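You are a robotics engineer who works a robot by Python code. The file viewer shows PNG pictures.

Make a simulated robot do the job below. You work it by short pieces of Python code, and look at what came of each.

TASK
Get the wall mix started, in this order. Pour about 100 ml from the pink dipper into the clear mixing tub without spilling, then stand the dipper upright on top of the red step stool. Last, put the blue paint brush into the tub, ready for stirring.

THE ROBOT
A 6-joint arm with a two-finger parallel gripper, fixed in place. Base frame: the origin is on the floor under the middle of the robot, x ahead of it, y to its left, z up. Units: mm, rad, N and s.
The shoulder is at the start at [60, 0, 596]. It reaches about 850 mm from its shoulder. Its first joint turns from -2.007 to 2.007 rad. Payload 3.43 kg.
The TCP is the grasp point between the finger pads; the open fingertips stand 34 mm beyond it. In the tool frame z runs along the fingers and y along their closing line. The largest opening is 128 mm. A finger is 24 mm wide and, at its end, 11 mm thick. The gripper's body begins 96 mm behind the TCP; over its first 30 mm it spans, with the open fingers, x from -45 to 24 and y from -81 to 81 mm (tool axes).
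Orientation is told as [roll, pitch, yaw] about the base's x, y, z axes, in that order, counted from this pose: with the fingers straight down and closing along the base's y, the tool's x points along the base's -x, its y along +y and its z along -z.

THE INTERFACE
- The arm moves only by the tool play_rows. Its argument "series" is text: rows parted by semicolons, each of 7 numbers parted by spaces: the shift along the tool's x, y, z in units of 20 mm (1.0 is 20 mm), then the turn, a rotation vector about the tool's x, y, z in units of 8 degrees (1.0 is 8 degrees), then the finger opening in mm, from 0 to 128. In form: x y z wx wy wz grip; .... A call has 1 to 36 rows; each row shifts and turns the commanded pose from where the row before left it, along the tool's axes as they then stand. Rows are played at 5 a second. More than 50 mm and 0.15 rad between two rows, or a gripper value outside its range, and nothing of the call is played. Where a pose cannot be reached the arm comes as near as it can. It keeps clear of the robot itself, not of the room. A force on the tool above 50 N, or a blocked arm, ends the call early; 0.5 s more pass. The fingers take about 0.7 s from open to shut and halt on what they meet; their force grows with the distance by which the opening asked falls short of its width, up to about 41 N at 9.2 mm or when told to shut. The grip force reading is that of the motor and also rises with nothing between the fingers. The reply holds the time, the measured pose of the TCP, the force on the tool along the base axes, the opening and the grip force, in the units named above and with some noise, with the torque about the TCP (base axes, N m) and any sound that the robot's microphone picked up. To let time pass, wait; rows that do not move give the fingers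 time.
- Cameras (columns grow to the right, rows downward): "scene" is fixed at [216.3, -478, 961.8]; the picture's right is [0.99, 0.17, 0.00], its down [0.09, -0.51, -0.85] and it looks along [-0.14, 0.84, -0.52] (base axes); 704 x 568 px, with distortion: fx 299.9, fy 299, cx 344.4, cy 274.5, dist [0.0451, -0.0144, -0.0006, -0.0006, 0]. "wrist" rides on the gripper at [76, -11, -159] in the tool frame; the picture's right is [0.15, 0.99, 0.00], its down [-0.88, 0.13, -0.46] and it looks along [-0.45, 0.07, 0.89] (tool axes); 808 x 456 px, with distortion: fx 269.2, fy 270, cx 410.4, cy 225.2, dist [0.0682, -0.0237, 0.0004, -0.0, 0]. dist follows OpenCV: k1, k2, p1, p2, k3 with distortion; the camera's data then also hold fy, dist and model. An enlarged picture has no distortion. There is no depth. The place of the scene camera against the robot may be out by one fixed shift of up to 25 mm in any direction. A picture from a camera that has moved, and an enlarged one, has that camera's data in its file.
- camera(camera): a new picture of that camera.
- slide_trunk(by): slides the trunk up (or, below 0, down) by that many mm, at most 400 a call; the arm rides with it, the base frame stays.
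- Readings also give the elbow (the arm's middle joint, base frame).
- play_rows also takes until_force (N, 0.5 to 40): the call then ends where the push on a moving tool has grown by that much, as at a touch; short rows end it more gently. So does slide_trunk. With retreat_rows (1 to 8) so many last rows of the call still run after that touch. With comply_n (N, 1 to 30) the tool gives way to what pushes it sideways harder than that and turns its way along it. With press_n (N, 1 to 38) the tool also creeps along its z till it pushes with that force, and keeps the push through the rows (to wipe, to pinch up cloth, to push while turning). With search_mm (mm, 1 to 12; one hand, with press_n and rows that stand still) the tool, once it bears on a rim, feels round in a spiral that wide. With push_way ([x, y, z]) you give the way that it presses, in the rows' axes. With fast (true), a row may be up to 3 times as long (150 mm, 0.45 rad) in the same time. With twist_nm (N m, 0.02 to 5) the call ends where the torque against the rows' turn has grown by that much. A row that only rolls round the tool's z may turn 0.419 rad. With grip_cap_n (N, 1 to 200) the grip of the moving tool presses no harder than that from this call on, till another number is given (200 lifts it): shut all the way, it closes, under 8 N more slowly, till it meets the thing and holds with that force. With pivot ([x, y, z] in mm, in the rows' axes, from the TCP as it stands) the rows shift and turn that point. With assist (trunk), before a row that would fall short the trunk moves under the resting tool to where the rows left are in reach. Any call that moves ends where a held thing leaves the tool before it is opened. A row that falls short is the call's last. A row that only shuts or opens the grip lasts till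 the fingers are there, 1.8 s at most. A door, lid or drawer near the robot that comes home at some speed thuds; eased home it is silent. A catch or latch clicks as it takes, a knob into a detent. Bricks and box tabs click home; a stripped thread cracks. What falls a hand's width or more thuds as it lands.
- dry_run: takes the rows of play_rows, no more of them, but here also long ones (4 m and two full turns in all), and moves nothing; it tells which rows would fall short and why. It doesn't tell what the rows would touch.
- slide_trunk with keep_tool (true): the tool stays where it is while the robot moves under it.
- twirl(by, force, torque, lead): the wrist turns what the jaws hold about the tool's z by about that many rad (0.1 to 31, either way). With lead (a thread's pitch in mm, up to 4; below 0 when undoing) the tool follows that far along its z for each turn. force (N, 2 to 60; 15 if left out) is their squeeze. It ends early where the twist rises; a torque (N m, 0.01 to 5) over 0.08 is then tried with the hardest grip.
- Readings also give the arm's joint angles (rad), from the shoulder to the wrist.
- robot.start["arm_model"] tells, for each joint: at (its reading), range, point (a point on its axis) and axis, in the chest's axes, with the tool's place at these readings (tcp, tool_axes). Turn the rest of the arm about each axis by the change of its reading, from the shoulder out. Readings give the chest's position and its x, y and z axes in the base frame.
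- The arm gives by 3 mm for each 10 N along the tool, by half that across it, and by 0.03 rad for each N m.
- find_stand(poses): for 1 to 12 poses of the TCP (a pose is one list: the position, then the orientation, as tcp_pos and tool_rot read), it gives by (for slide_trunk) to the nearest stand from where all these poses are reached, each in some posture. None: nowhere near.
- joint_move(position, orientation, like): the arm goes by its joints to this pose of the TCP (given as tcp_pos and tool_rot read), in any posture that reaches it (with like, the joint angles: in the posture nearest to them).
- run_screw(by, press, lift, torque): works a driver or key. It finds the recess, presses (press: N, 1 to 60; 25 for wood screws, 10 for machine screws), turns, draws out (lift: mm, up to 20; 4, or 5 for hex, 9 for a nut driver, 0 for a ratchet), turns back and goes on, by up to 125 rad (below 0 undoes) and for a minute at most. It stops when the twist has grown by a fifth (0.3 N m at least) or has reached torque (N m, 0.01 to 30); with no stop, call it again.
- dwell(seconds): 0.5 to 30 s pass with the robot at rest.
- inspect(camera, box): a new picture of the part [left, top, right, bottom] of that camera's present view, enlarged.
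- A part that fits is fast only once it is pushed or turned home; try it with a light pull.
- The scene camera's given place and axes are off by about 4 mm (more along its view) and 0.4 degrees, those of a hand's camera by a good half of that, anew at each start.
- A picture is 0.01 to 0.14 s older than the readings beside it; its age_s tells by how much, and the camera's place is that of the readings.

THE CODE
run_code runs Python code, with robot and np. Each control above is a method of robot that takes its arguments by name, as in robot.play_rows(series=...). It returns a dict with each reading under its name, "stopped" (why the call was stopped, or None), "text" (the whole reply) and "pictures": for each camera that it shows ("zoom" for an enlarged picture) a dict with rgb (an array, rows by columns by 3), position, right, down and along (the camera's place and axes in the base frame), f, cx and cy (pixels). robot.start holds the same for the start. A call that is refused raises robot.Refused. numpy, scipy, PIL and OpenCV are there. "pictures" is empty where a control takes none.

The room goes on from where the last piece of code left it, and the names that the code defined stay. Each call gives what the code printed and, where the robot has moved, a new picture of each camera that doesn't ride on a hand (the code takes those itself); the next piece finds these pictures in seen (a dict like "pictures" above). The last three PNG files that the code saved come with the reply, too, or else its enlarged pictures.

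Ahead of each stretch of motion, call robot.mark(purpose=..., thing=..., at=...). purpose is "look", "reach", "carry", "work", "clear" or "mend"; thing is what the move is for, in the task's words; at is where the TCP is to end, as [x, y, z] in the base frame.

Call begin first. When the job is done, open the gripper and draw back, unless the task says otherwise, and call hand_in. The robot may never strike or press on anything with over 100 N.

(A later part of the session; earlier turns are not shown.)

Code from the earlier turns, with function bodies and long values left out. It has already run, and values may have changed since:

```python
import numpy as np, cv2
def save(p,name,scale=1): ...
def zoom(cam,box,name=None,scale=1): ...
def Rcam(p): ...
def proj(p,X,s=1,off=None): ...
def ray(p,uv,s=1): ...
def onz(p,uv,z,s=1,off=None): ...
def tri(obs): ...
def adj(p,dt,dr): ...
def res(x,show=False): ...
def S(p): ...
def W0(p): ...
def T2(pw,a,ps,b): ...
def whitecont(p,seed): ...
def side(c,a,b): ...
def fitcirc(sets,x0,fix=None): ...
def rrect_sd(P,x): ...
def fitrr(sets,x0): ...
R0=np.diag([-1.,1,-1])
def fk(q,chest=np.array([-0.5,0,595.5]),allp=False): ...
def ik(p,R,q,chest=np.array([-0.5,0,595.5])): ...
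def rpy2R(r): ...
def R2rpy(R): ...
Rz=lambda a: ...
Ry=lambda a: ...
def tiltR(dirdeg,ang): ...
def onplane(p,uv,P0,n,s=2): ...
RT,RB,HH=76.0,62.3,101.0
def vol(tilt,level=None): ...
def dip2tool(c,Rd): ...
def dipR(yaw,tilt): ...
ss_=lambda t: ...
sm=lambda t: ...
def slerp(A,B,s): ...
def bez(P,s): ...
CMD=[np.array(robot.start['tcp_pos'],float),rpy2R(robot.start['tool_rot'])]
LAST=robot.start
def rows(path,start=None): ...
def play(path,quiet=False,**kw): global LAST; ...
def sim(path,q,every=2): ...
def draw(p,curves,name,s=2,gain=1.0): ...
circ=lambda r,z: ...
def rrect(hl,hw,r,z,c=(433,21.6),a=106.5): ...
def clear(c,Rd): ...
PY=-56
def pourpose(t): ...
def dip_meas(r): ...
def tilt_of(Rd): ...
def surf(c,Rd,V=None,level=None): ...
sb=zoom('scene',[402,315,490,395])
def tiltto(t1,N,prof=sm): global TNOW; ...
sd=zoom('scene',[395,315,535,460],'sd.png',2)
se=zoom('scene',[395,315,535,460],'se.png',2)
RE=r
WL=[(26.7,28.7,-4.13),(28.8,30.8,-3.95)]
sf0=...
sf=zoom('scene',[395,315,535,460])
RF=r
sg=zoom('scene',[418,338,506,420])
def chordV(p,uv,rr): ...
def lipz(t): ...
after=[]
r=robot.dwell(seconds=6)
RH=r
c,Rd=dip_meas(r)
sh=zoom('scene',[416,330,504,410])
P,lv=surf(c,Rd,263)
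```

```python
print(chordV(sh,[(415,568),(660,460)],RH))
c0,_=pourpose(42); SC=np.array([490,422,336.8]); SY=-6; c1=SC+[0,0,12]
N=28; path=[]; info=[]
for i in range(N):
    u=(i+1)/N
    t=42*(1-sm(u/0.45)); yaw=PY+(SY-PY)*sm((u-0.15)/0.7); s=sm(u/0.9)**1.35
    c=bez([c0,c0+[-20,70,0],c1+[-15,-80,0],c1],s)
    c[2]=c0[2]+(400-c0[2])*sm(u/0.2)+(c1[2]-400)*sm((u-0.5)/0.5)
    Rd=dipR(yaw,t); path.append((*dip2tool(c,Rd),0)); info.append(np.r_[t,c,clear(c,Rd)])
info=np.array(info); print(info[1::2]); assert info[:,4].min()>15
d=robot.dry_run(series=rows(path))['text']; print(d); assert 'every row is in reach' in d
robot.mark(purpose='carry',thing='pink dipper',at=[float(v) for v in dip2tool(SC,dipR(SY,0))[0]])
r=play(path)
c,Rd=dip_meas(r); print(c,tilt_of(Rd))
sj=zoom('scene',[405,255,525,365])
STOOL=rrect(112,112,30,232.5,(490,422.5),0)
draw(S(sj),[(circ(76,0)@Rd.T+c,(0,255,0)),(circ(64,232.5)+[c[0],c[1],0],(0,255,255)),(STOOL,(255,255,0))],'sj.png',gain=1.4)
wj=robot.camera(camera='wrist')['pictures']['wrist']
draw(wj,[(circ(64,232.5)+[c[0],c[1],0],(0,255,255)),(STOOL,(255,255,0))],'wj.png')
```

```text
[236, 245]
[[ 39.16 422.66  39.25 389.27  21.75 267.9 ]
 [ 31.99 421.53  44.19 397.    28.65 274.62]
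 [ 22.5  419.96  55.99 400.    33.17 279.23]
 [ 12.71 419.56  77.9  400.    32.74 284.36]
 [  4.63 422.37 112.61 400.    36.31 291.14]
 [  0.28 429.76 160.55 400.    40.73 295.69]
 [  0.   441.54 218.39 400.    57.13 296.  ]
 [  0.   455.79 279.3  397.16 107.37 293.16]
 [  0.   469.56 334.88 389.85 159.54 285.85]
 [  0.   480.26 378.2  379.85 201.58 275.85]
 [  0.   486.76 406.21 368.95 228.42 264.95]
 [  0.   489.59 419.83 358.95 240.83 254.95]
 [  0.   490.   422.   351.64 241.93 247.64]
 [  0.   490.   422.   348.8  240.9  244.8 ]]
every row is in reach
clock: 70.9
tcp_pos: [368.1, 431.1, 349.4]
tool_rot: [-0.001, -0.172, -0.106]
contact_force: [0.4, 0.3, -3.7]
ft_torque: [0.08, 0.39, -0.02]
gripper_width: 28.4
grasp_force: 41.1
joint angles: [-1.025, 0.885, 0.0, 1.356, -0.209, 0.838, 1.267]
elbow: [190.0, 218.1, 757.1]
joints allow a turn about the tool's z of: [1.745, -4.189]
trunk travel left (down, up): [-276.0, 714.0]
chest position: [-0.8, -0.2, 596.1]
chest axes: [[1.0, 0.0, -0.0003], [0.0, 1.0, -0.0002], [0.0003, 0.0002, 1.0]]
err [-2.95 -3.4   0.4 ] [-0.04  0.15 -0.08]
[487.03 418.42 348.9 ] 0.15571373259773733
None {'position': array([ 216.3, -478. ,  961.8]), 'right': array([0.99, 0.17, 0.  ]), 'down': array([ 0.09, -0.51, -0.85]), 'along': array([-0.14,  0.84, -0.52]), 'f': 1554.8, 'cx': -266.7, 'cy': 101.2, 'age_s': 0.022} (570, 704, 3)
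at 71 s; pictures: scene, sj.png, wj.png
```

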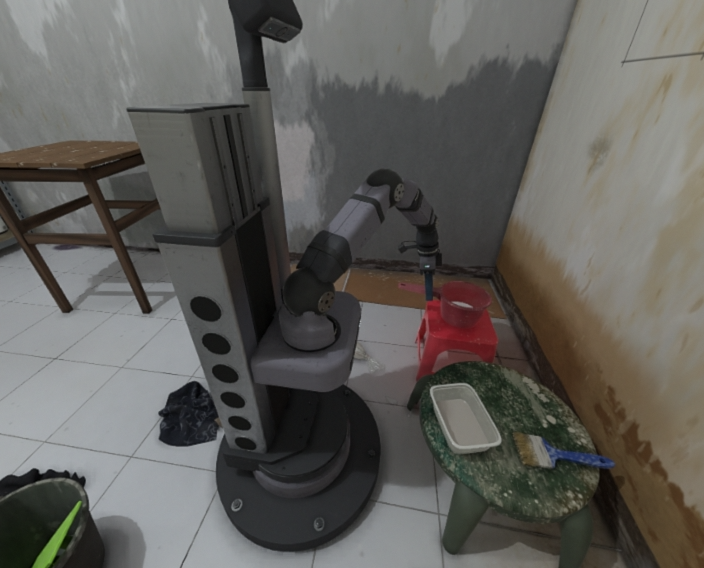

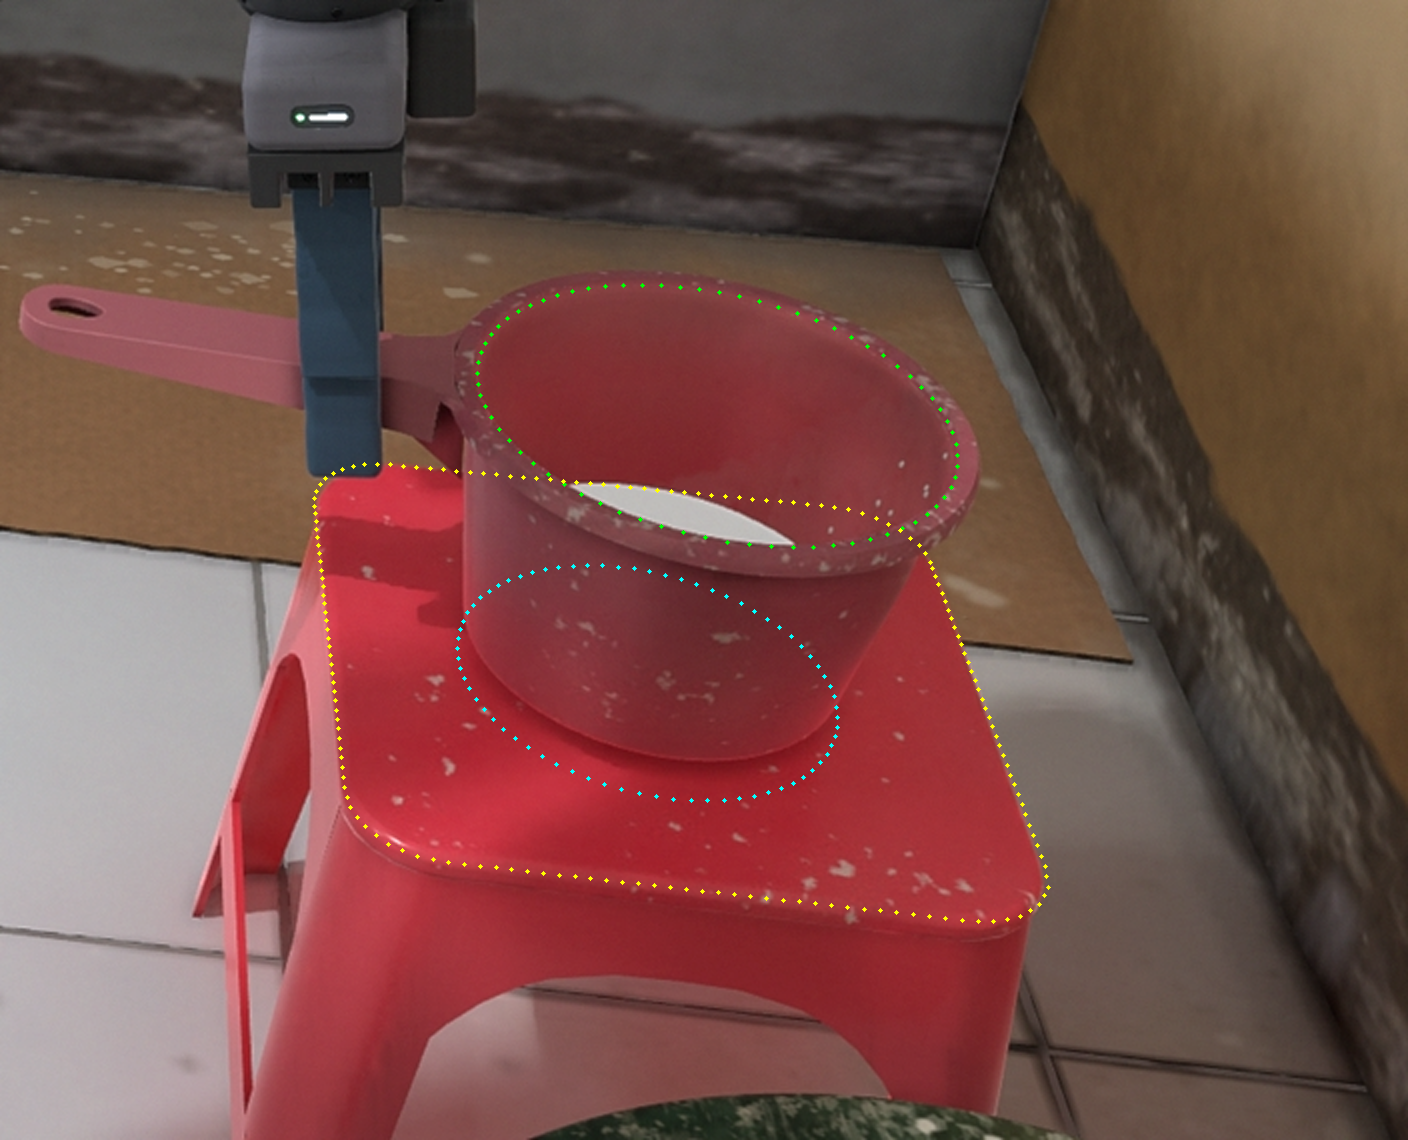

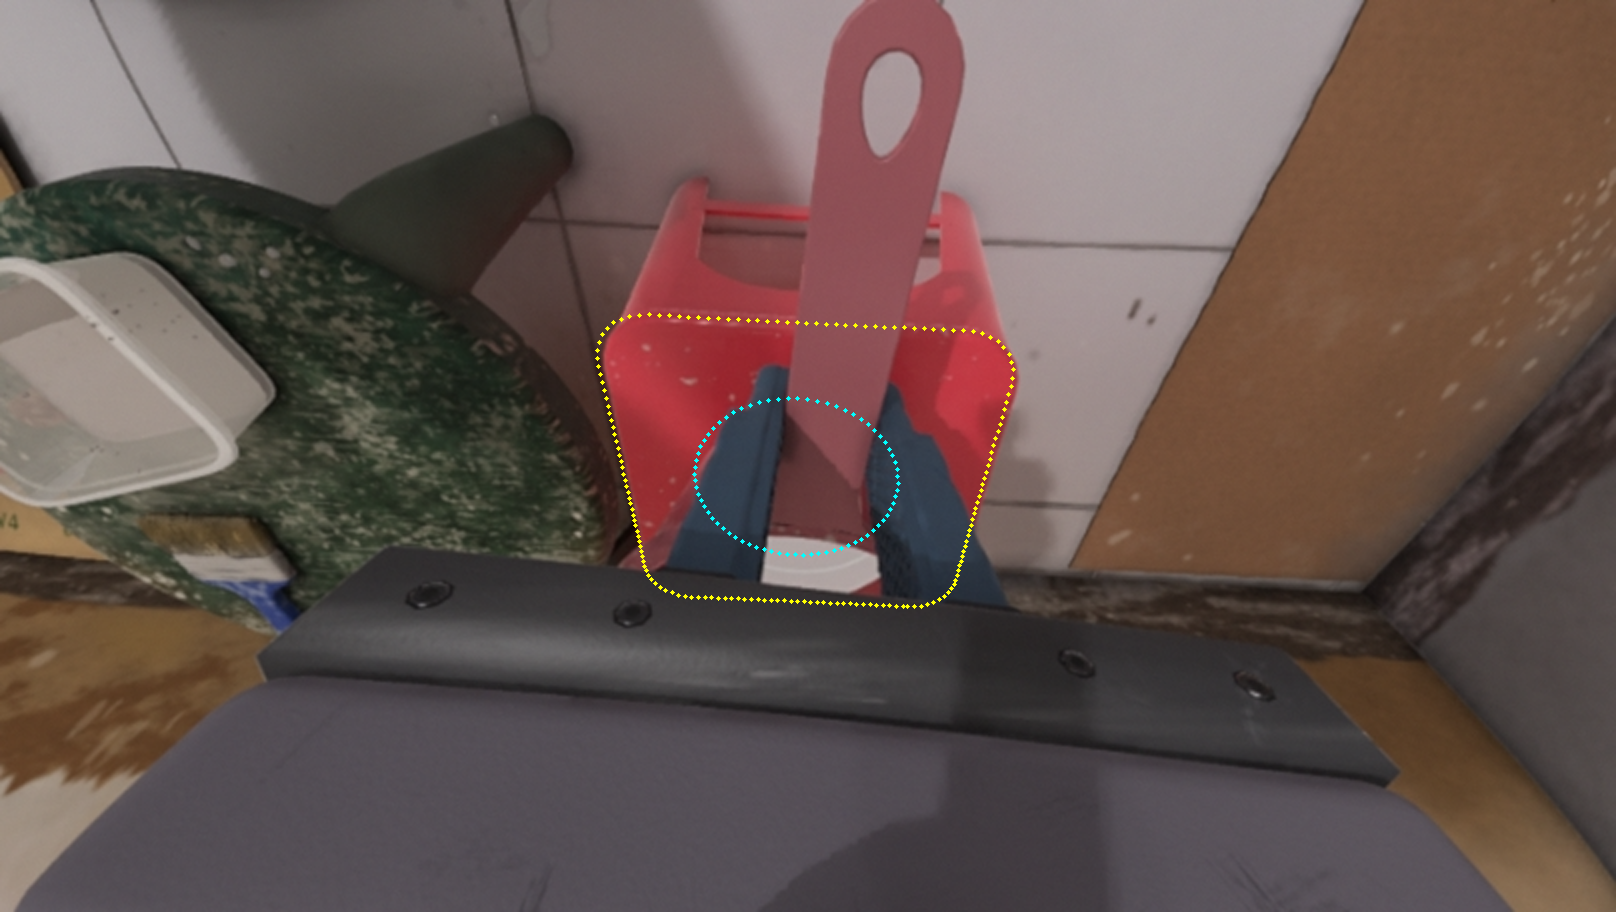

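```python
p0=CMD[0].copy(); R=CMD[1].copy()
path=[(p0+[0,0,-d],R,0) for d in (3,6,8,9.5,11,12,13,14,15,16,17,18)]
r=play(path,until_force=2.5)
sk=zoom('scene',[405,255,525,365],'sk.png',2)
sl=zoom('scene',[505,415,620,485],'sl.png',2)
```

```text
clock: 72.9
tcp_pos: [368.4, 432.4, 337.4]
tool_rot: [0.001, -0.179, -0.105]
contact_force: [-0.2, -0.5, -2.5]
ft_torque: [-0.05, 0.28, -0.03]
gripper_width: 28.4
grasp_force: 41.2
joint angles: [-1.028, 0.909, 0.0, 1.358, -0.223, 0.81, 1.281]
elbow: [192.6, 218.8, 751.7]
joints allow a turn about the tool's z of: [1.745, -4.189]
trunk travel left (down, up): [-276.0, 714.0]
chest position: [-0.8, -0.2, 596.1]
chest axes: [[1.0, 0.0, -0.0002], [0.0, 1.0, -0.0002], [0.0002, 0.0002, 1.0]]
stopped in row 8: the force on the tool changed by as much as was asked; the commanded pose now lies on the row's line, as far along as the tool got
err [-2.65 -2.1   6.4 ] [ 0.03 -0.26 -0.01]
sk.png {'position': array([ 216.3, -478. ,  961.8]), 'right': array([0.99, 0.17, 0.  ]), 'down': array([ 0.09, -0.51, -0.85]), 'along': array([-0.14,  0.84, -0.52]), 'f': 1554.8, 'cx': -266.7, 'cy': 101.2, 'age_s': 0.052} (570, 704, 3)
sl.png {'position': array([ 216.3, -478. ,  961.8]), 'right': array([0.99, 0.17, 0.  ]), 'down': array([ 0.09, -0.51, -0.85]), 'along': array([-0.14,  0.84, -0.52]), 'f': 1901.8, 'cx': -995.5, 'cy': -804.2, 'age_s': 0.052} (570, 704, 3)
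at 73 s; pictures: scene, sk.png, sl.png
```

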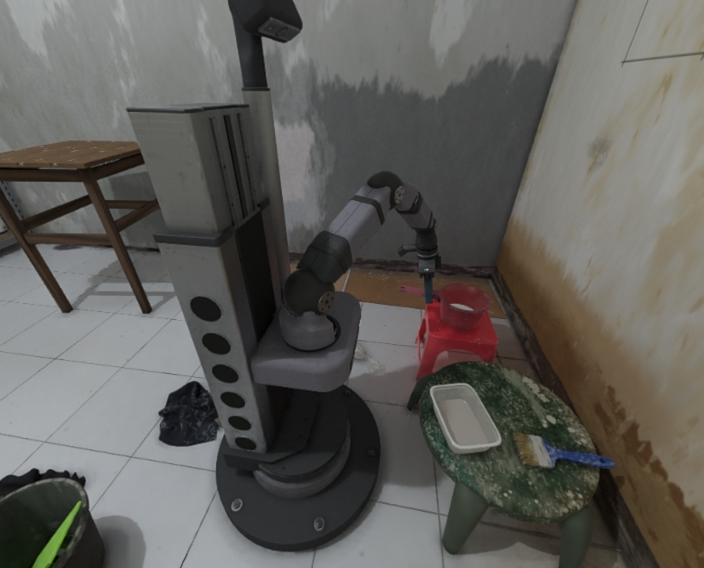

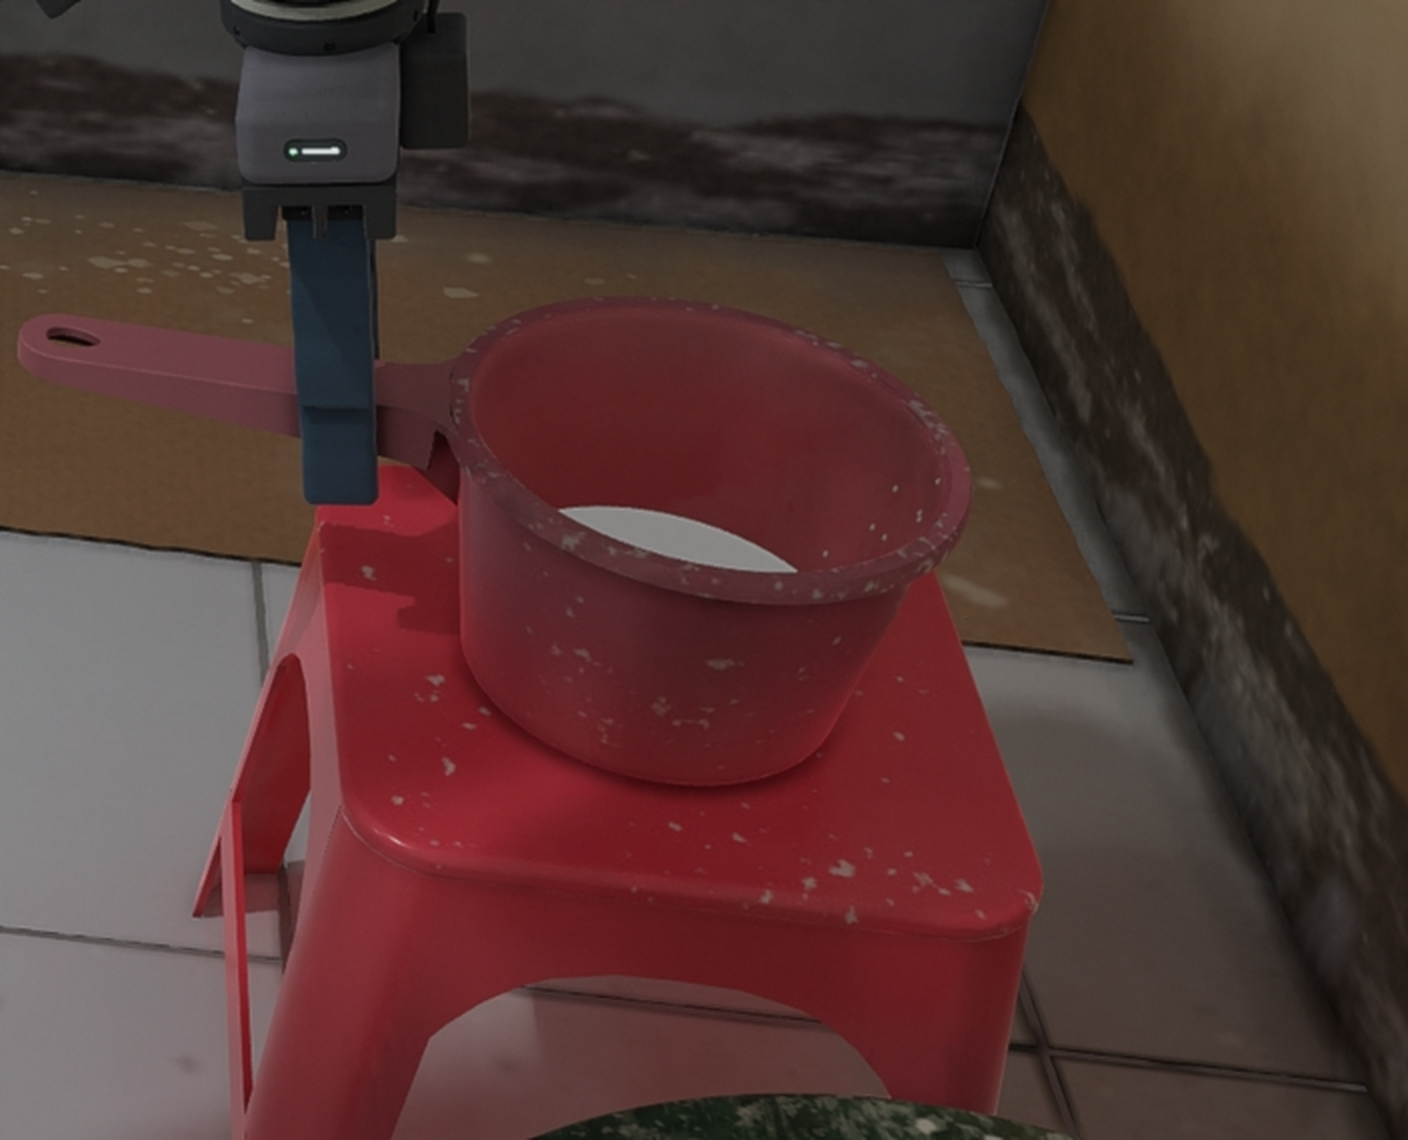

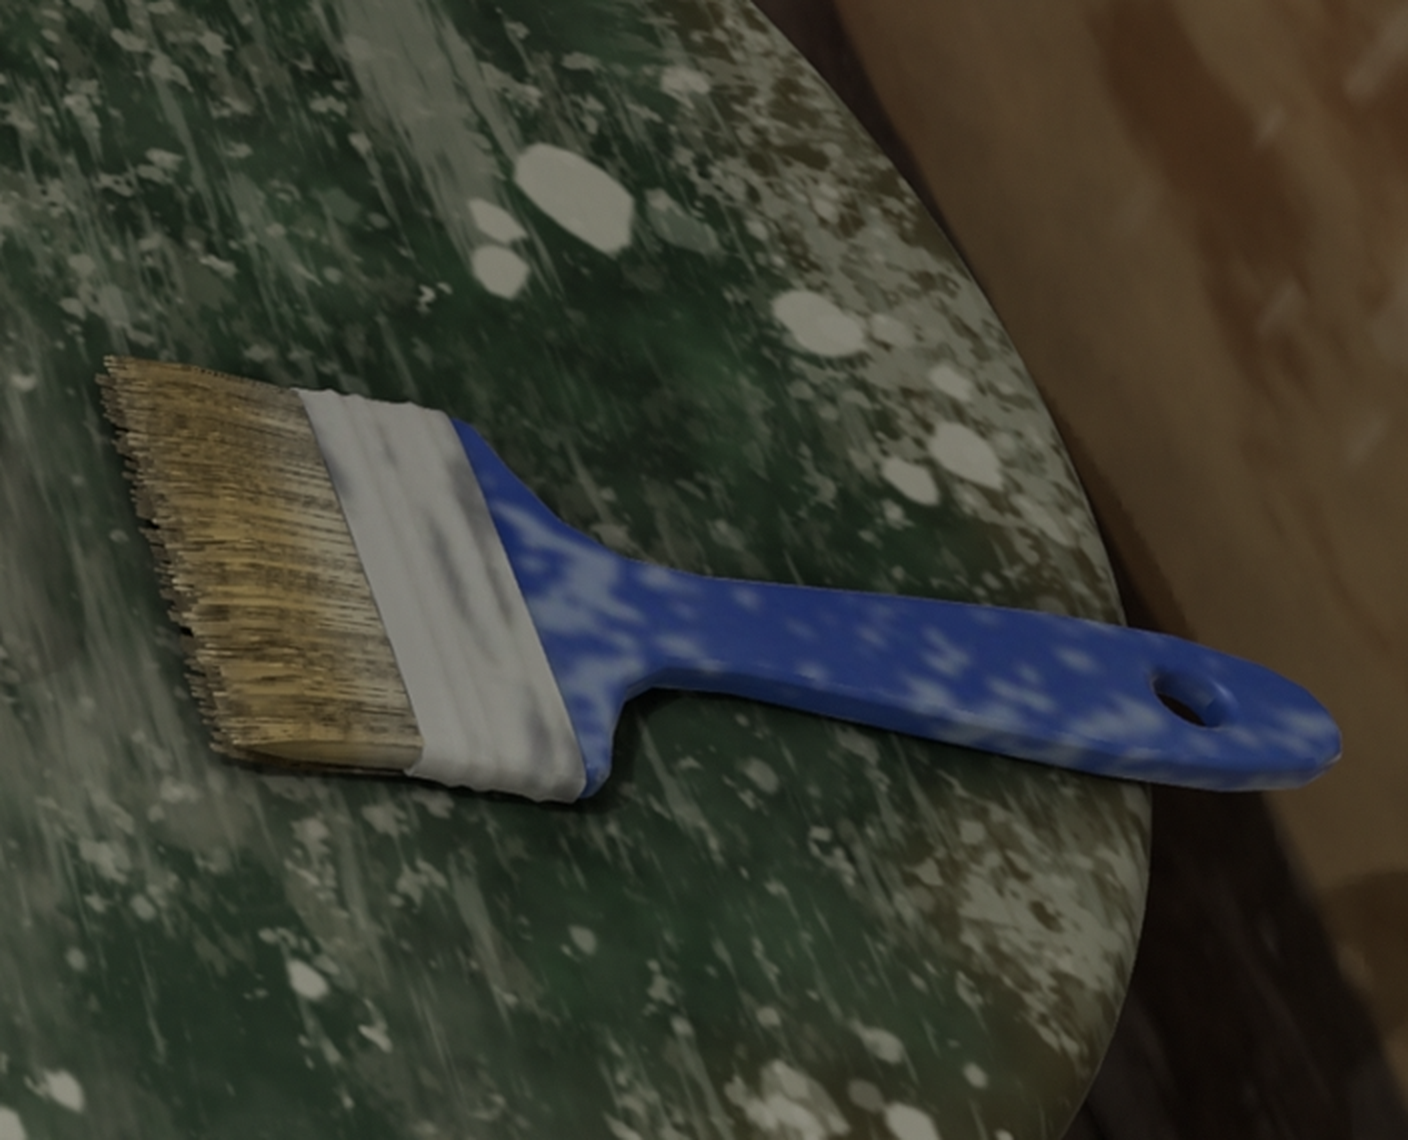

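```python
p0=CMD[0].copy(); R=CMD[1].copy()
BPHI=8; bR=Rz(-0.5)@Ry(-BPHI)@R0
btip=np.array([670,-15.0,202.5]); bp=btip-34*bR[:,2]; bpre=bp-45*bR[:,2]
up=p0+np.array([-6,0,62])
rel=[(p0,R,56)]+[(p0+(up-p0)*s,R,56) for s in (0.12,0.4,0.75,1.0)]
N=19
go=[(bez([up,up+[10,-90,25],bpre+[-15,10,130],bpre],sm((i+1)/N)),slerp(R,bR,sm((i+1)/N)),56) for i in range(N)]
allp=rel+go; print(max(np.linalg.norm(a[0]-b[0]) for a,b in zip(allp[:-1],allp[1:])))
d=robot.dry_run(series=rows(allp+[(bp,bR,56)]))['text']; print(d); assert 'every row is in reach' in d
robot.mark(purpose='clear',thing='pink dipper',at=[float(v) for v in up])
r=play(rel,quiet=True); print(r['stopped'],r['gripper_width'],r['contact_force']); assert not r['stopped']
robot.mark(purpose='reach',thing='blue paint brush',at=[float(v) for v in bp])
r=play(go)
wk=robot.camera(camera='wrist')['pictures']['wrist']
bx=np.arange(557,765,5.); BAX=np.c_[bx,-14.3-(bx-596)*0.009,bx*0+209]
wl=zoom('wrist',[300,60,540,300])
draw(wl,[(BAX,(0,255,0))],'wl.png',gain=1.2)
sm_=zoom('scene',[505,390,630,485]); draw(S(sm_),[(BAX,(0,255,0))],'sm.png',gain=1.4)
```

```text
58.22102453387225
every row is in reach
None 56.5 [-0.2, -0.8, -0.2]
Traceback (most recent call last):
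  File "code26", line 14, in <module>
    r=play(go)
  File "code10", line 25, in play
    r=robot.play_rows(series=rows(path),**kw); LAST=r
Refused: row 8 steps farther than a row can; nothing moved
at 75 s; pictures: scene
```

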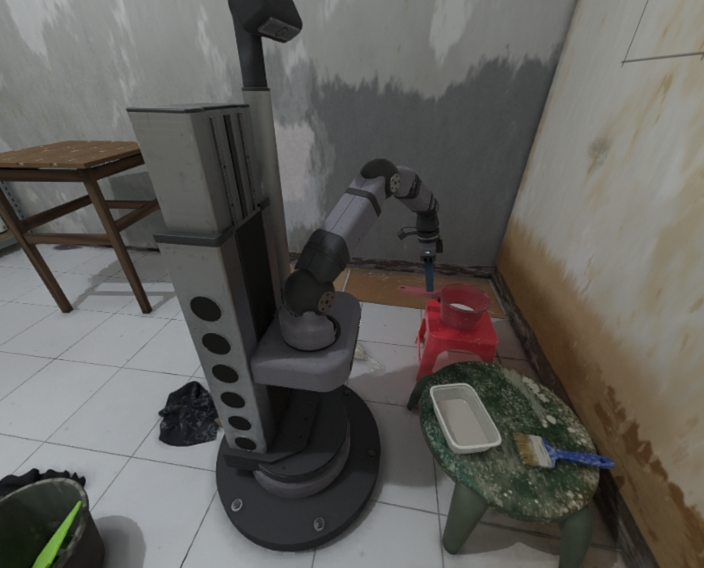

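```python
N=23
go=[(bez([up,up+[10,-90,25],bpre+[-15,10,130],bpre],sm((i+1)/N)),slerp(R,bR,sm((i+1)/N)),56) for i in range(N)]
r=play(go)
wk=robot.camera(camera='wrist')['pictures']['wrist']
bx=np.arange(557,765,5.); BAX=np.c_[bx,-14.3-(bx-596)*0.009,bx*0+209]
wl=zoom('wrist',[300,60,540,300])
draw(wl,[(BAX,(0,255,0))],'wl.png',gain=1.2)
sm_=zoom('scene',[505,390,630,485]); draw(S(sm_),[(BAX,(0,255,0))],'sm.png',gain=1.4)
```

```text
clock: 79.6
tcp_pos: [659.8, -16.7, 278.2]
tool_rot: [0.002, -0.139, -0.013]
contact_force: [-0.5, 0.2, 0.1]
ft_torque: [-0.02, 0.02, 0.01]
gripper_width: 56.5
grasp_force: 0.0
joint angles: [0.026, 1.23, 0.0, 0.915, 0.005, 0.859, -0.016]
elbow: [351.7, -9.4, 662.4]
joints allow a turn about the tool's z of: [2.967, -2.967]
trunk travel left (down, up): [-276.0, 714.0]
chest position: [-0.9, -0.3, 596.1]
chest axes: [[1.0, 0.0, -0.0001], [0.0, 1.0, 0.0], [0.0001, 0.0, 1.0]]
err [ 0.79 -1.8  -2.53] [ 0.11  0.03 -0.23]
None {'position': array([561.7, -26.2, 426.1]), 'right': array([-0.13,  0.99, -0.02]), 'down': array([0.81, 0.12, 0.57]), 'along': array([ 0.57,  0.06, -0.82]), 'f': 520.5, 'cx': 385.9, 'cy': 311.9, 'age_s': 0.03} (455, 808, 3)
None {'position': array([ 216.3, -478. ,  961.8]), 'right': array([0.99, 0.17, 0.  ]), 'down': array([ 0.09, -0.51, -0.85]), 'along': array([-0.14,  0.84, -0.52]), 'f': 1748.6, 'cx': -915.2, 'cy': -645.5, 'age_s': 0.052} (570, 704, 3)
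at 80 s; pictures: scene, wl.png, sm.png
```

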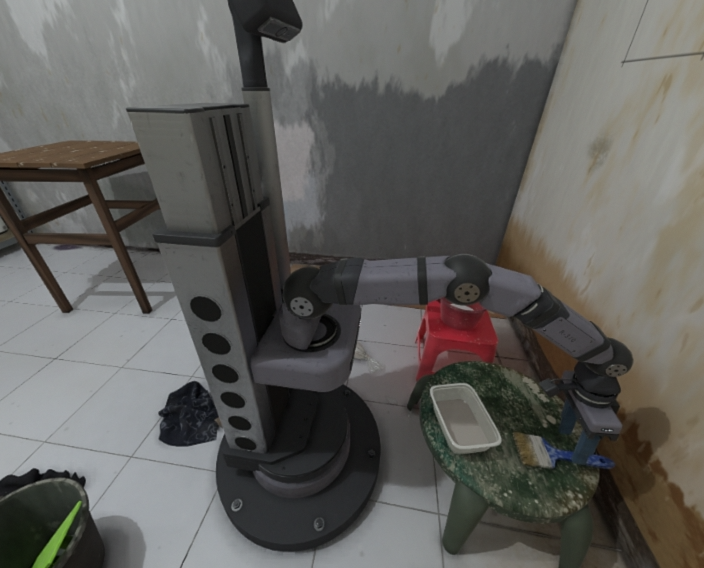

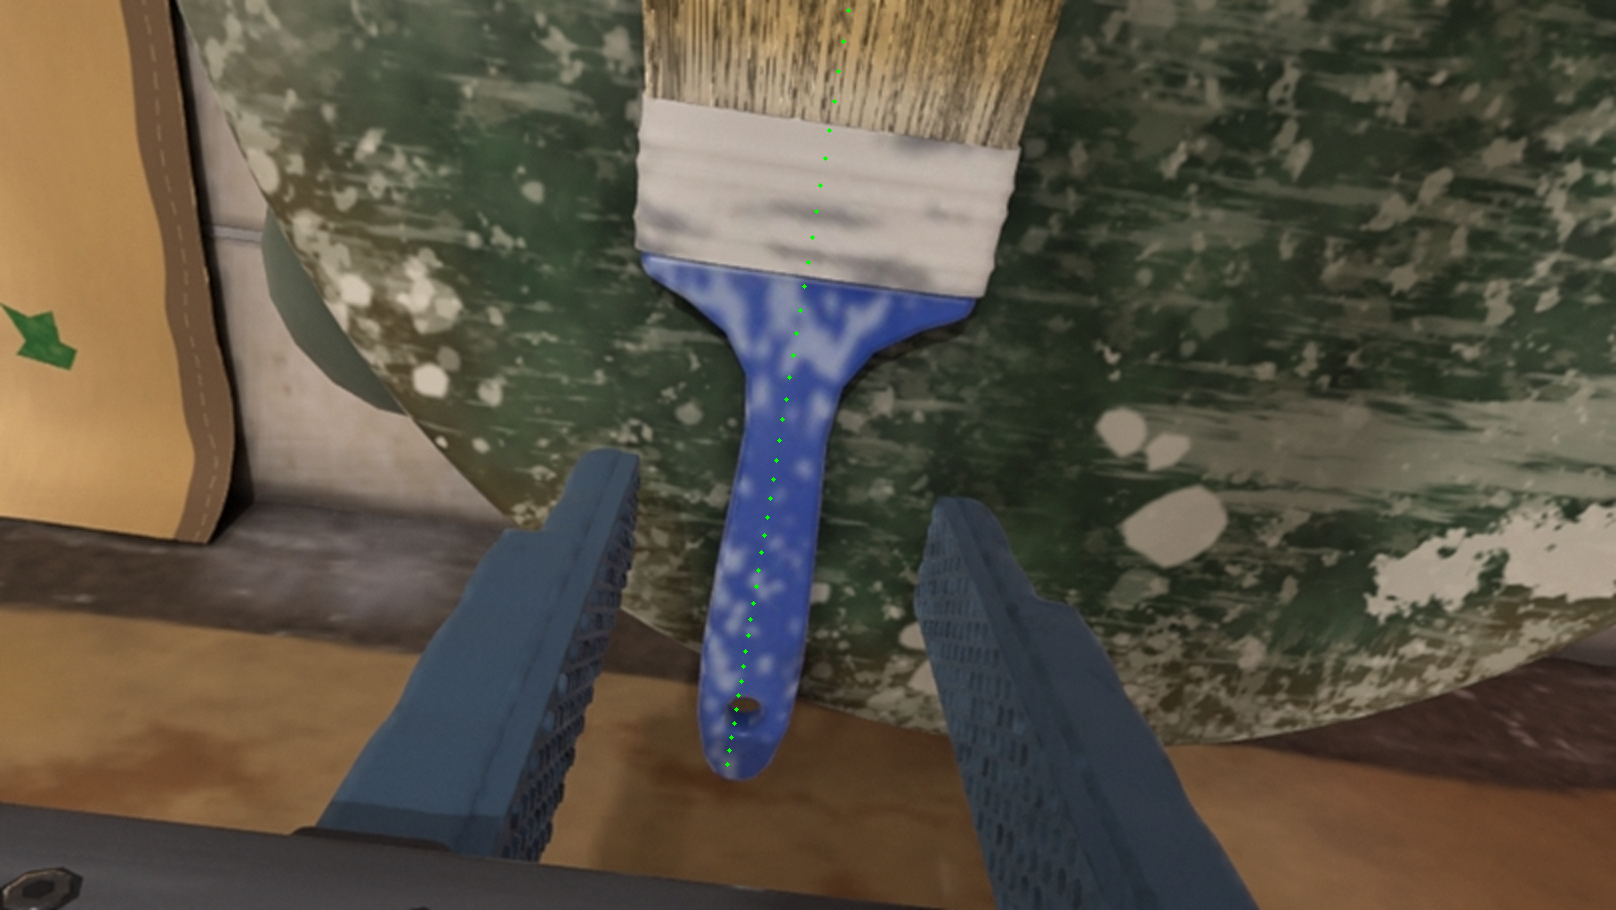

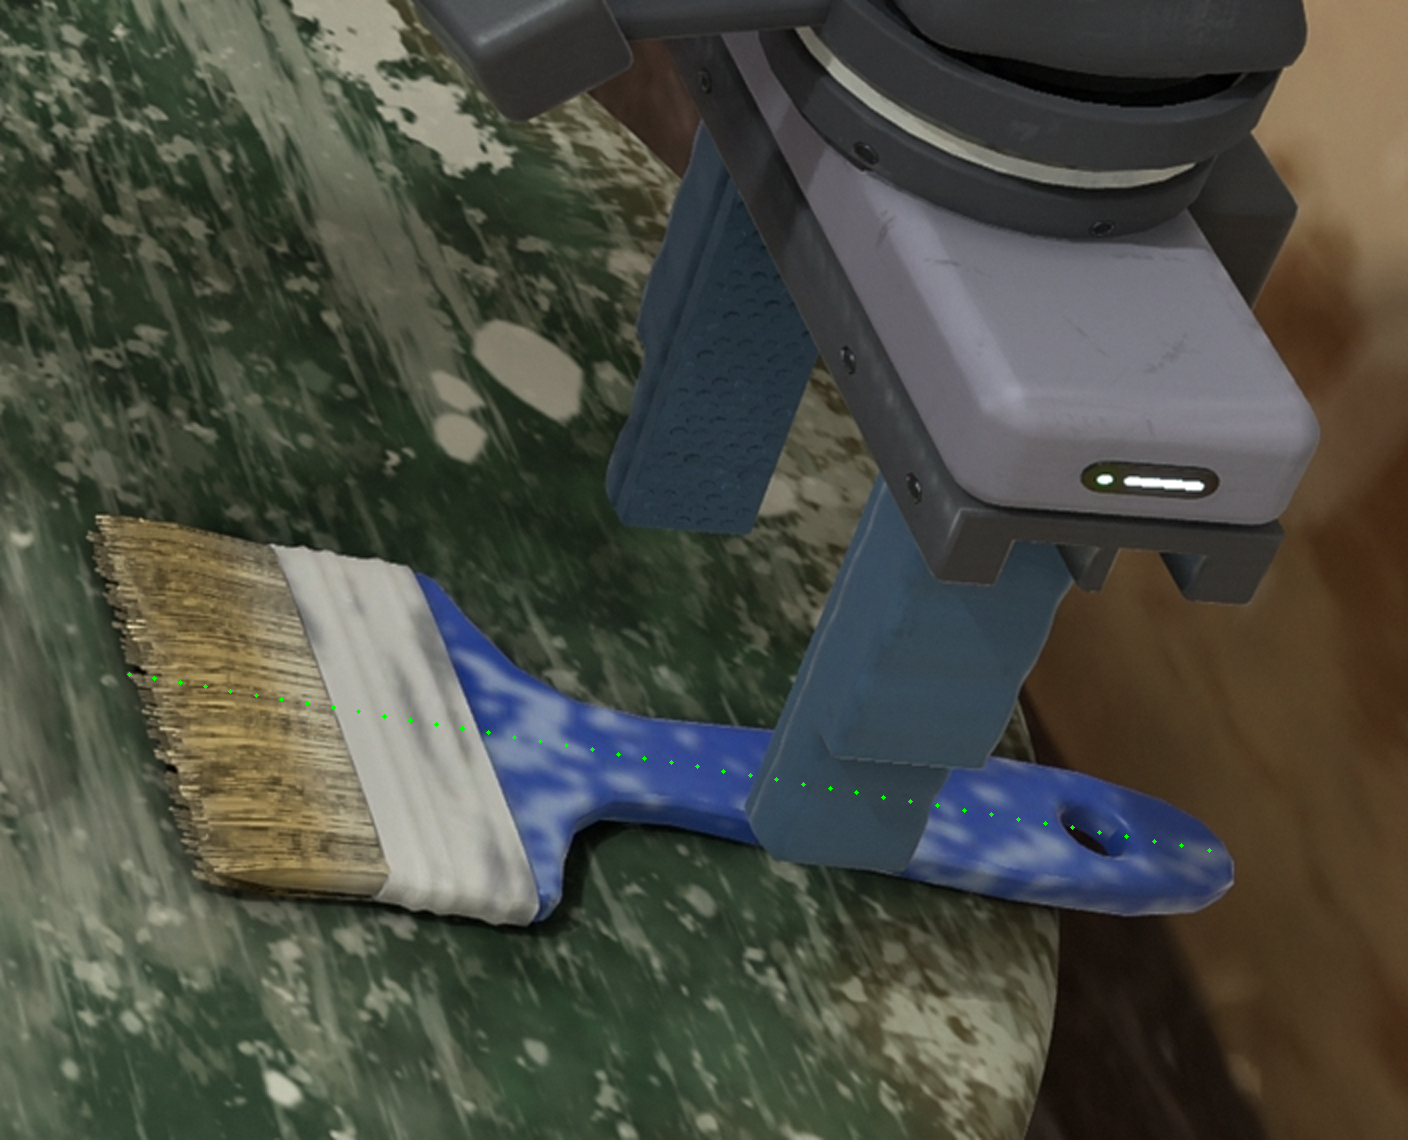

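```python
for a,b in [((1121,432),(460,438)),((1174,526),(528,369)),((430,381),(281,1086)),((1166,451),(457,390)),((688,413),(699,901)),((804,468),(686,738)),((821,406),(600,715)),((1020,150),(270,546)),((644,97),(389,878))]:
    print(tri([(wl,a,2,None),(S(sm_),b,2,None)]))
Tm=np.array(LAST['tcp_pos']); Rm=rpy2R(LAST['tool_rot'])
print(proj(S(sm_),[Tm+Rm@v for v in [(12,28.2,34),(-12,28.2,34),(0,-39.2,34)]],2))
print(proj(wl,[Tm+Rm@v for v in [(12,28.2,34),(12,-28.2,34)]],2))
print(onz(wl,[(746,410),(830,420),(735,490),(821,500),(712,590),(813,600),(699,690),(797,700)],206,2))
```

```text
(array([656.23,  67.38, 192.08]), [np.float64(0.10771680816995294), np.float64(0.10771680816957772)])
(array([680.42,  90.46, 189.41]), [np.float64(0.16397394210230767), np.float64(0.16397394210246805)])
(array([609.29, -85.74, 211.5 ]), [np.float64(44.32724869798861), np.float64(44.32724869798859)])
(array([659.15,  79.11, 193.41]), [np.float64(0.30770982495296084), np.float64(0.30770982495287136)])
(array([663.23, -36.38, 197.24]), [np.float64(0.44420124304857356), np.float64(0.4442012430486394)])
(array([668.46,  -8.14, 207.78]), [np.float64(0.30629515969401344), np.float64(0.30629515969389864)])
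(array([652.22,  -6.73, 208.92]), [np.float64(0.4362452885299779), np.float64(0.4362452885298339)])
(array([596.34,  22.63, 207.21]), [np.float64(0.6720984525605963), np.float64(0.6720984525605969)])
(array([595.9 , -49.57, 209.74]), [np.float64(0.1802053173966791), np.float64(0.18020531739660767)])
[[628.39 537.75]
 [759.33 548.11]
 [843.75 877.72]]
[[917.38 489.51]
 [630.71 448.67]]
[[657.23 -23.17 206.  ]
 [656.95  -4.01 206.  ]
 [677.68 -23.34 206.  ]
 [677.41  -2.76 206.  ]
 [706.61 -25.89 206.  ]
 [705.91  -0.19 206.  ]
 [739.25 -26.13 206.  ]
 [738.78   0.59 206.  ]]
at 80 s; pictures: none, as the robot has not moved
```

```python
CMD[0]=np.array(LAST['tcp_pos'],float)
bR=Rz(0)@Ry(-BPHI)@R0
btip=np.array([671,-16.2,199.3]); bp=btip-34*bR[:,2]
p0=CMD[0].copy()
path=[(p0+(bp-p0)*s,bR,g) for s,g in zip((0.11,0.22,0.33,0.44,0.55,0.66,0.77,0.86,0.93,0.97,1.0),(52,48,44,40,40,40,40,40,40,40,40))]
r=play(path,until_force=3)
sn=zoom('scene',[530,420,620,485],'sn.png',2)
wn=zoom('wrist',[300,60,540,300],'wn.png',1.5)
```

```text
clock: 82.0
tcp_pos: [666.1, -12.7, 236.3]
tool_rot: [0.0, -0.133, 0.001]
contact_force: [0.0, -0.8, 1.6]
ft_torque: [-0.02, 0.05, -0.01]
gripper_width: 39.7
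grasp_force: 0.0
joint angles: [0.023, 1.386, 0.0, 0.749, 0.005, 0.874, -0.026]
elbow: [358.9, -9.8, 615.6]
joints allow a turn about the tool's z of: [2.967, -2.967]
trunk travel left (down, up): [-276.0, 714.0]
chest position: [-1.0, -0.3, 596.1]
chest axes: [[1.0, 0.0, 0.0003], [0.0, 1.0, 0.0], [-0.0003, 0.0, 1.0]]
err [-0.17  3.5   3.33] [-0.    0.38  0.06]
sn.png {'position': array([ 216.3, -478. ,  961.8]), 'right': array([0.99, 0.17, 0.  ]), 'down': array([ 0.09, -0.51, -0.85]), 'along': array([-0.14,  0.84, -0.52]), 'f': 2429.6, 'cx': -1467.1, 'cy': -1124.7, 'age_s': 0.023} (570, 704, 3)
wn.png {'position': array([568.6, -24.4, 382.7]), 'right': array([-0.14,  0.99, -0.02]), 'down': array([0.81, 0.13, 0.57]), 'along': array([ 0.56,  0.07, -0.82]), 'f': 520.5, 'cx': 385.9, 'cy': 311.9, 'age_s': 0.034} (455, 808, 3)
at 82 s; pictures: scene, sn.png, wn.png
```

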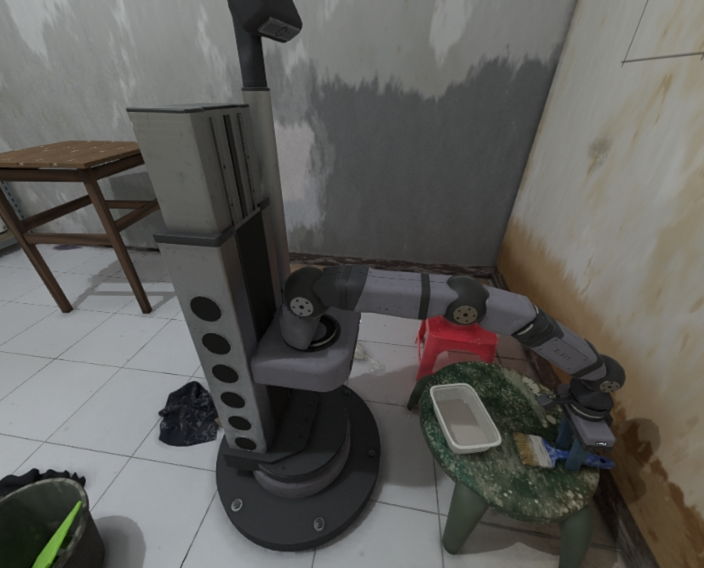

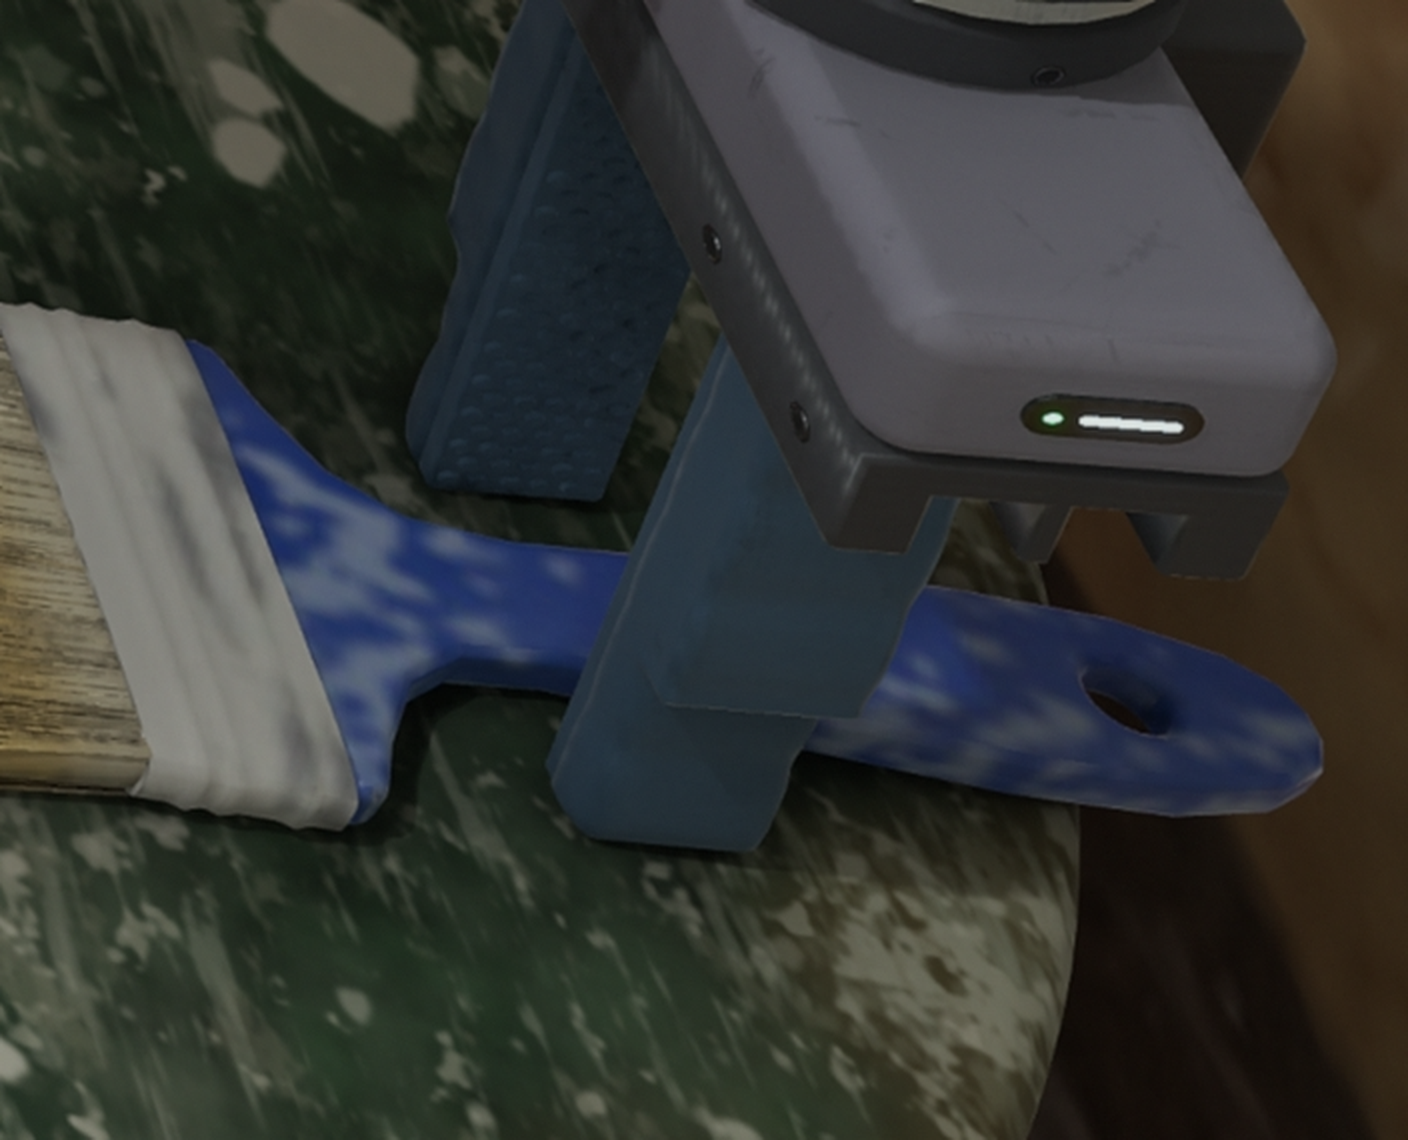

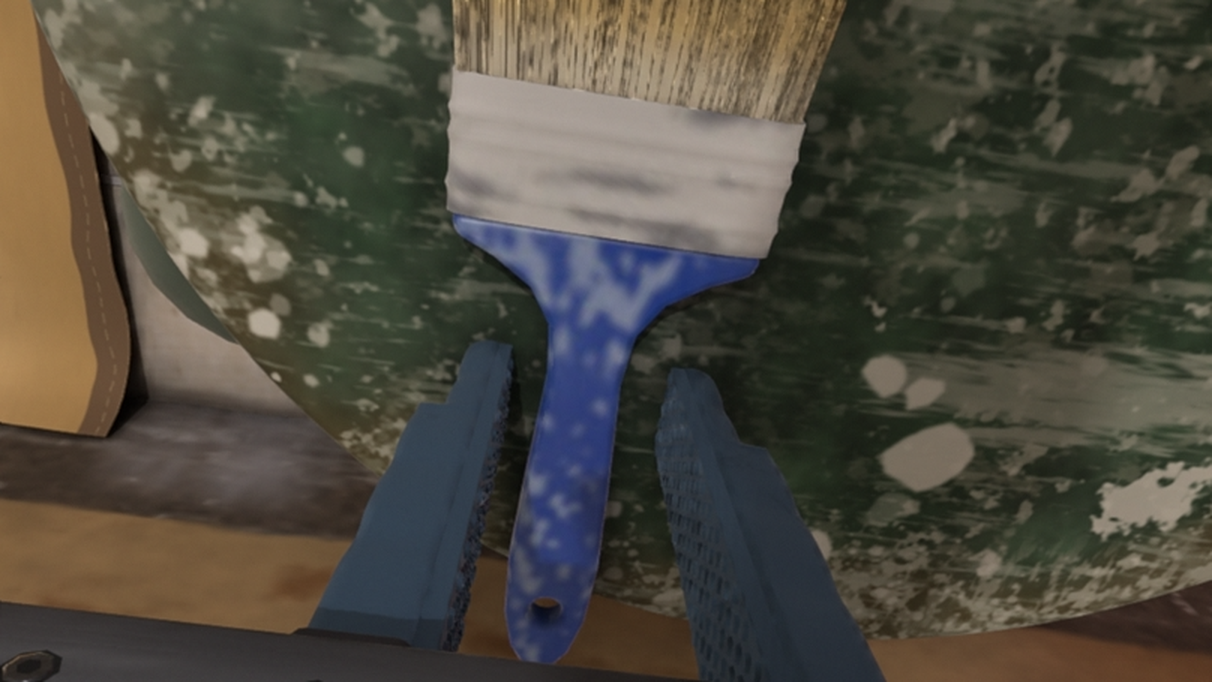

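```python
r=play([(CMD[0].copy(),CMD[1].copy(),0)]); RB_=r
assert 15<r['gripper_width']<27
B_p=np.array([109.,0,36.3]); B_R=Ry(-BPHI)@R0
def br2tool(tip,yaw,t):
    Rb=Rz(yaw)@Ry(-t); return np.array(tip)+Rb@B_p,Rb@B_R
BY=-73.5; BT=22.5; AXD=Rz(BY)[:,0]
tipF=np.array([433,21.6,202.5])-54*AXD; tipP=tipF+[0,0,48]+4*AXD
tip0=CMD[0]-B_p
N=22; path=[]
for i in range(N):
    u=(i+1)/N
    yaw=BY*sm((u-0.15)/0.7); t=BT*sm((u-0.35)/0.6); Rt=br2tool(tip0,yaw,t)[1]
    pE=br2tool(tipP,BY,BT)[0]
    p=bez([CMD[0],CMD[0]+[0,0,125],pE+[45,0,45],pE],sm(u))
    path.append((p,Rt,0))
    if i%2: print(i,p,'tip',p-Rz(yaw)@Ry(-t)@B_p)
q=sim(path+[(*br2tool(tipF,BY,BT),0)],np.array(LAST['joint angles']),3)
print(robot.dry_run(series=rows(path+[(*br2tool(tipF,BY,BT),0)]))['text'])
wo=robot.camera(camera='wrist')['pictures']['wrist']; save(wo,'wo.png',1.5)
```

```text
clock: 82.7
tcp_pos: [666.3, -12.7, 236.3]
tool_rot: [0.002, -0.133, 0.001]
contact_force: [0.5, 0.1, 3.3]
mean force: [-0.06, 0.17, 2.1]
ft_torque: [0.01, 0.01, 0.0]
gripper_width: 20.0
grasp_force: 41.3
joint angles: [0.023, 1.388, 0.0, 0.747, 0.005, 0.874, -0.026]
elbow: [360.3, -6.7, 617.0]
joints allow a turn about the tool's z of: [2.967, -2.967]
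trunk travel left (down, up): [-276.0, 714.0]
chest position: [-1.0, -0.3, 596.1]
chest axes: [[1.0, 0.0, 0.0002], [0.0, 1.0, 0.0], [-0.0002, 0.0, 1.0]]
err [0.03 3.5  3.33] [0.11 0.38 0.07]
1 [665.98 -16.2  241.52] tip [556.98 -16.2  205.22]
3 [662.42 -16.15 263.13] tip [553.43 -15.31 226.83]
5 [650.38 -15.98 290.54] tip [541.97  -4.61 254.24]
7 [626.52 -15.66 316.74] tip [521.96  15.04 280.37]
9 [591.76 -15.2  336.53] tip [498.06  38.1  296.8 ]
11 [551.09 -14.69 347.33] tip [475.44  58.02 300.55]
13 [511.58 -14.24 349.19] tip [457.01  70.25 293.66]
15 [479.49 -13.92 344.29] tip [443.03  74.17 280.18]
17 [458.04 -13.75 336.16] tip [431.71  72.69 265.21]
19 [446.81 -13.7  328.8 ] tip [422.04  69.91 254.  ]
21 [443.46 -13.7  325.75] tip [418.8   69.54 250.5 ]
0 [666.25 -16.2  235.21] [ 0.03  1.38  0.76  0.01  0.86 -0.03] dq 0.02 e 0.0 wrist [631.21 -16.21 483.75]
3 [662.42 -16.15 263.13] [ 0.03  1.28  0.86  0.    0.86 -0.02] dq 0.05 e 0.0 wrist [627.39 -15.88 511.67]
6 [639.98 -15.84 304.17] [ 0.02  1.09  1.1  -0.03  0.81  0.19] dq 0.10 e 0.0 wrist [605.55  -9.34 552.72]
9 [591.76 -15.2  336.53] [-0.01  0.86  1.45 -0.14  0.69  0.63] dq 0.17 e 0.0 wrist [554.5    6.   583.84]
12 [530.75 -14.45 349.28] [-0.09  0.67  1.79 -0.44  0.56  1.34] dq 0.26 e 0.0 wrist [487.01  39.11 590.57]
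15 [479.49 -13.92 344.29] [-0.2   0.63  1.97 -0.76  0.6   2.03] dq 0.19 e 0.0 wrist [441.2   78.67 574.42]
18 [451.29 -13.71 332.14] [-0.28  0.66  2.04 -0.92  0.66  2.36] dq 0.08 e 0.0 wrist [416.47 103.94 551.11]
21 [443.46 -13.7  325.75] [-0.3   0.67  2.06 -0.97  0.66  2.44] dq 0.01 e 0.0 wrist [407.27 108.56 541.95]
22 [442.32  -9.86 277.75] [-0.31  0.82  2.02 -1.08  0.61  2.6 ] dq 0.15 e 0.0 wrist [406.13 112.4  493.95]
every row is in reach
at 83 s; pictures: scene, wo.png
```

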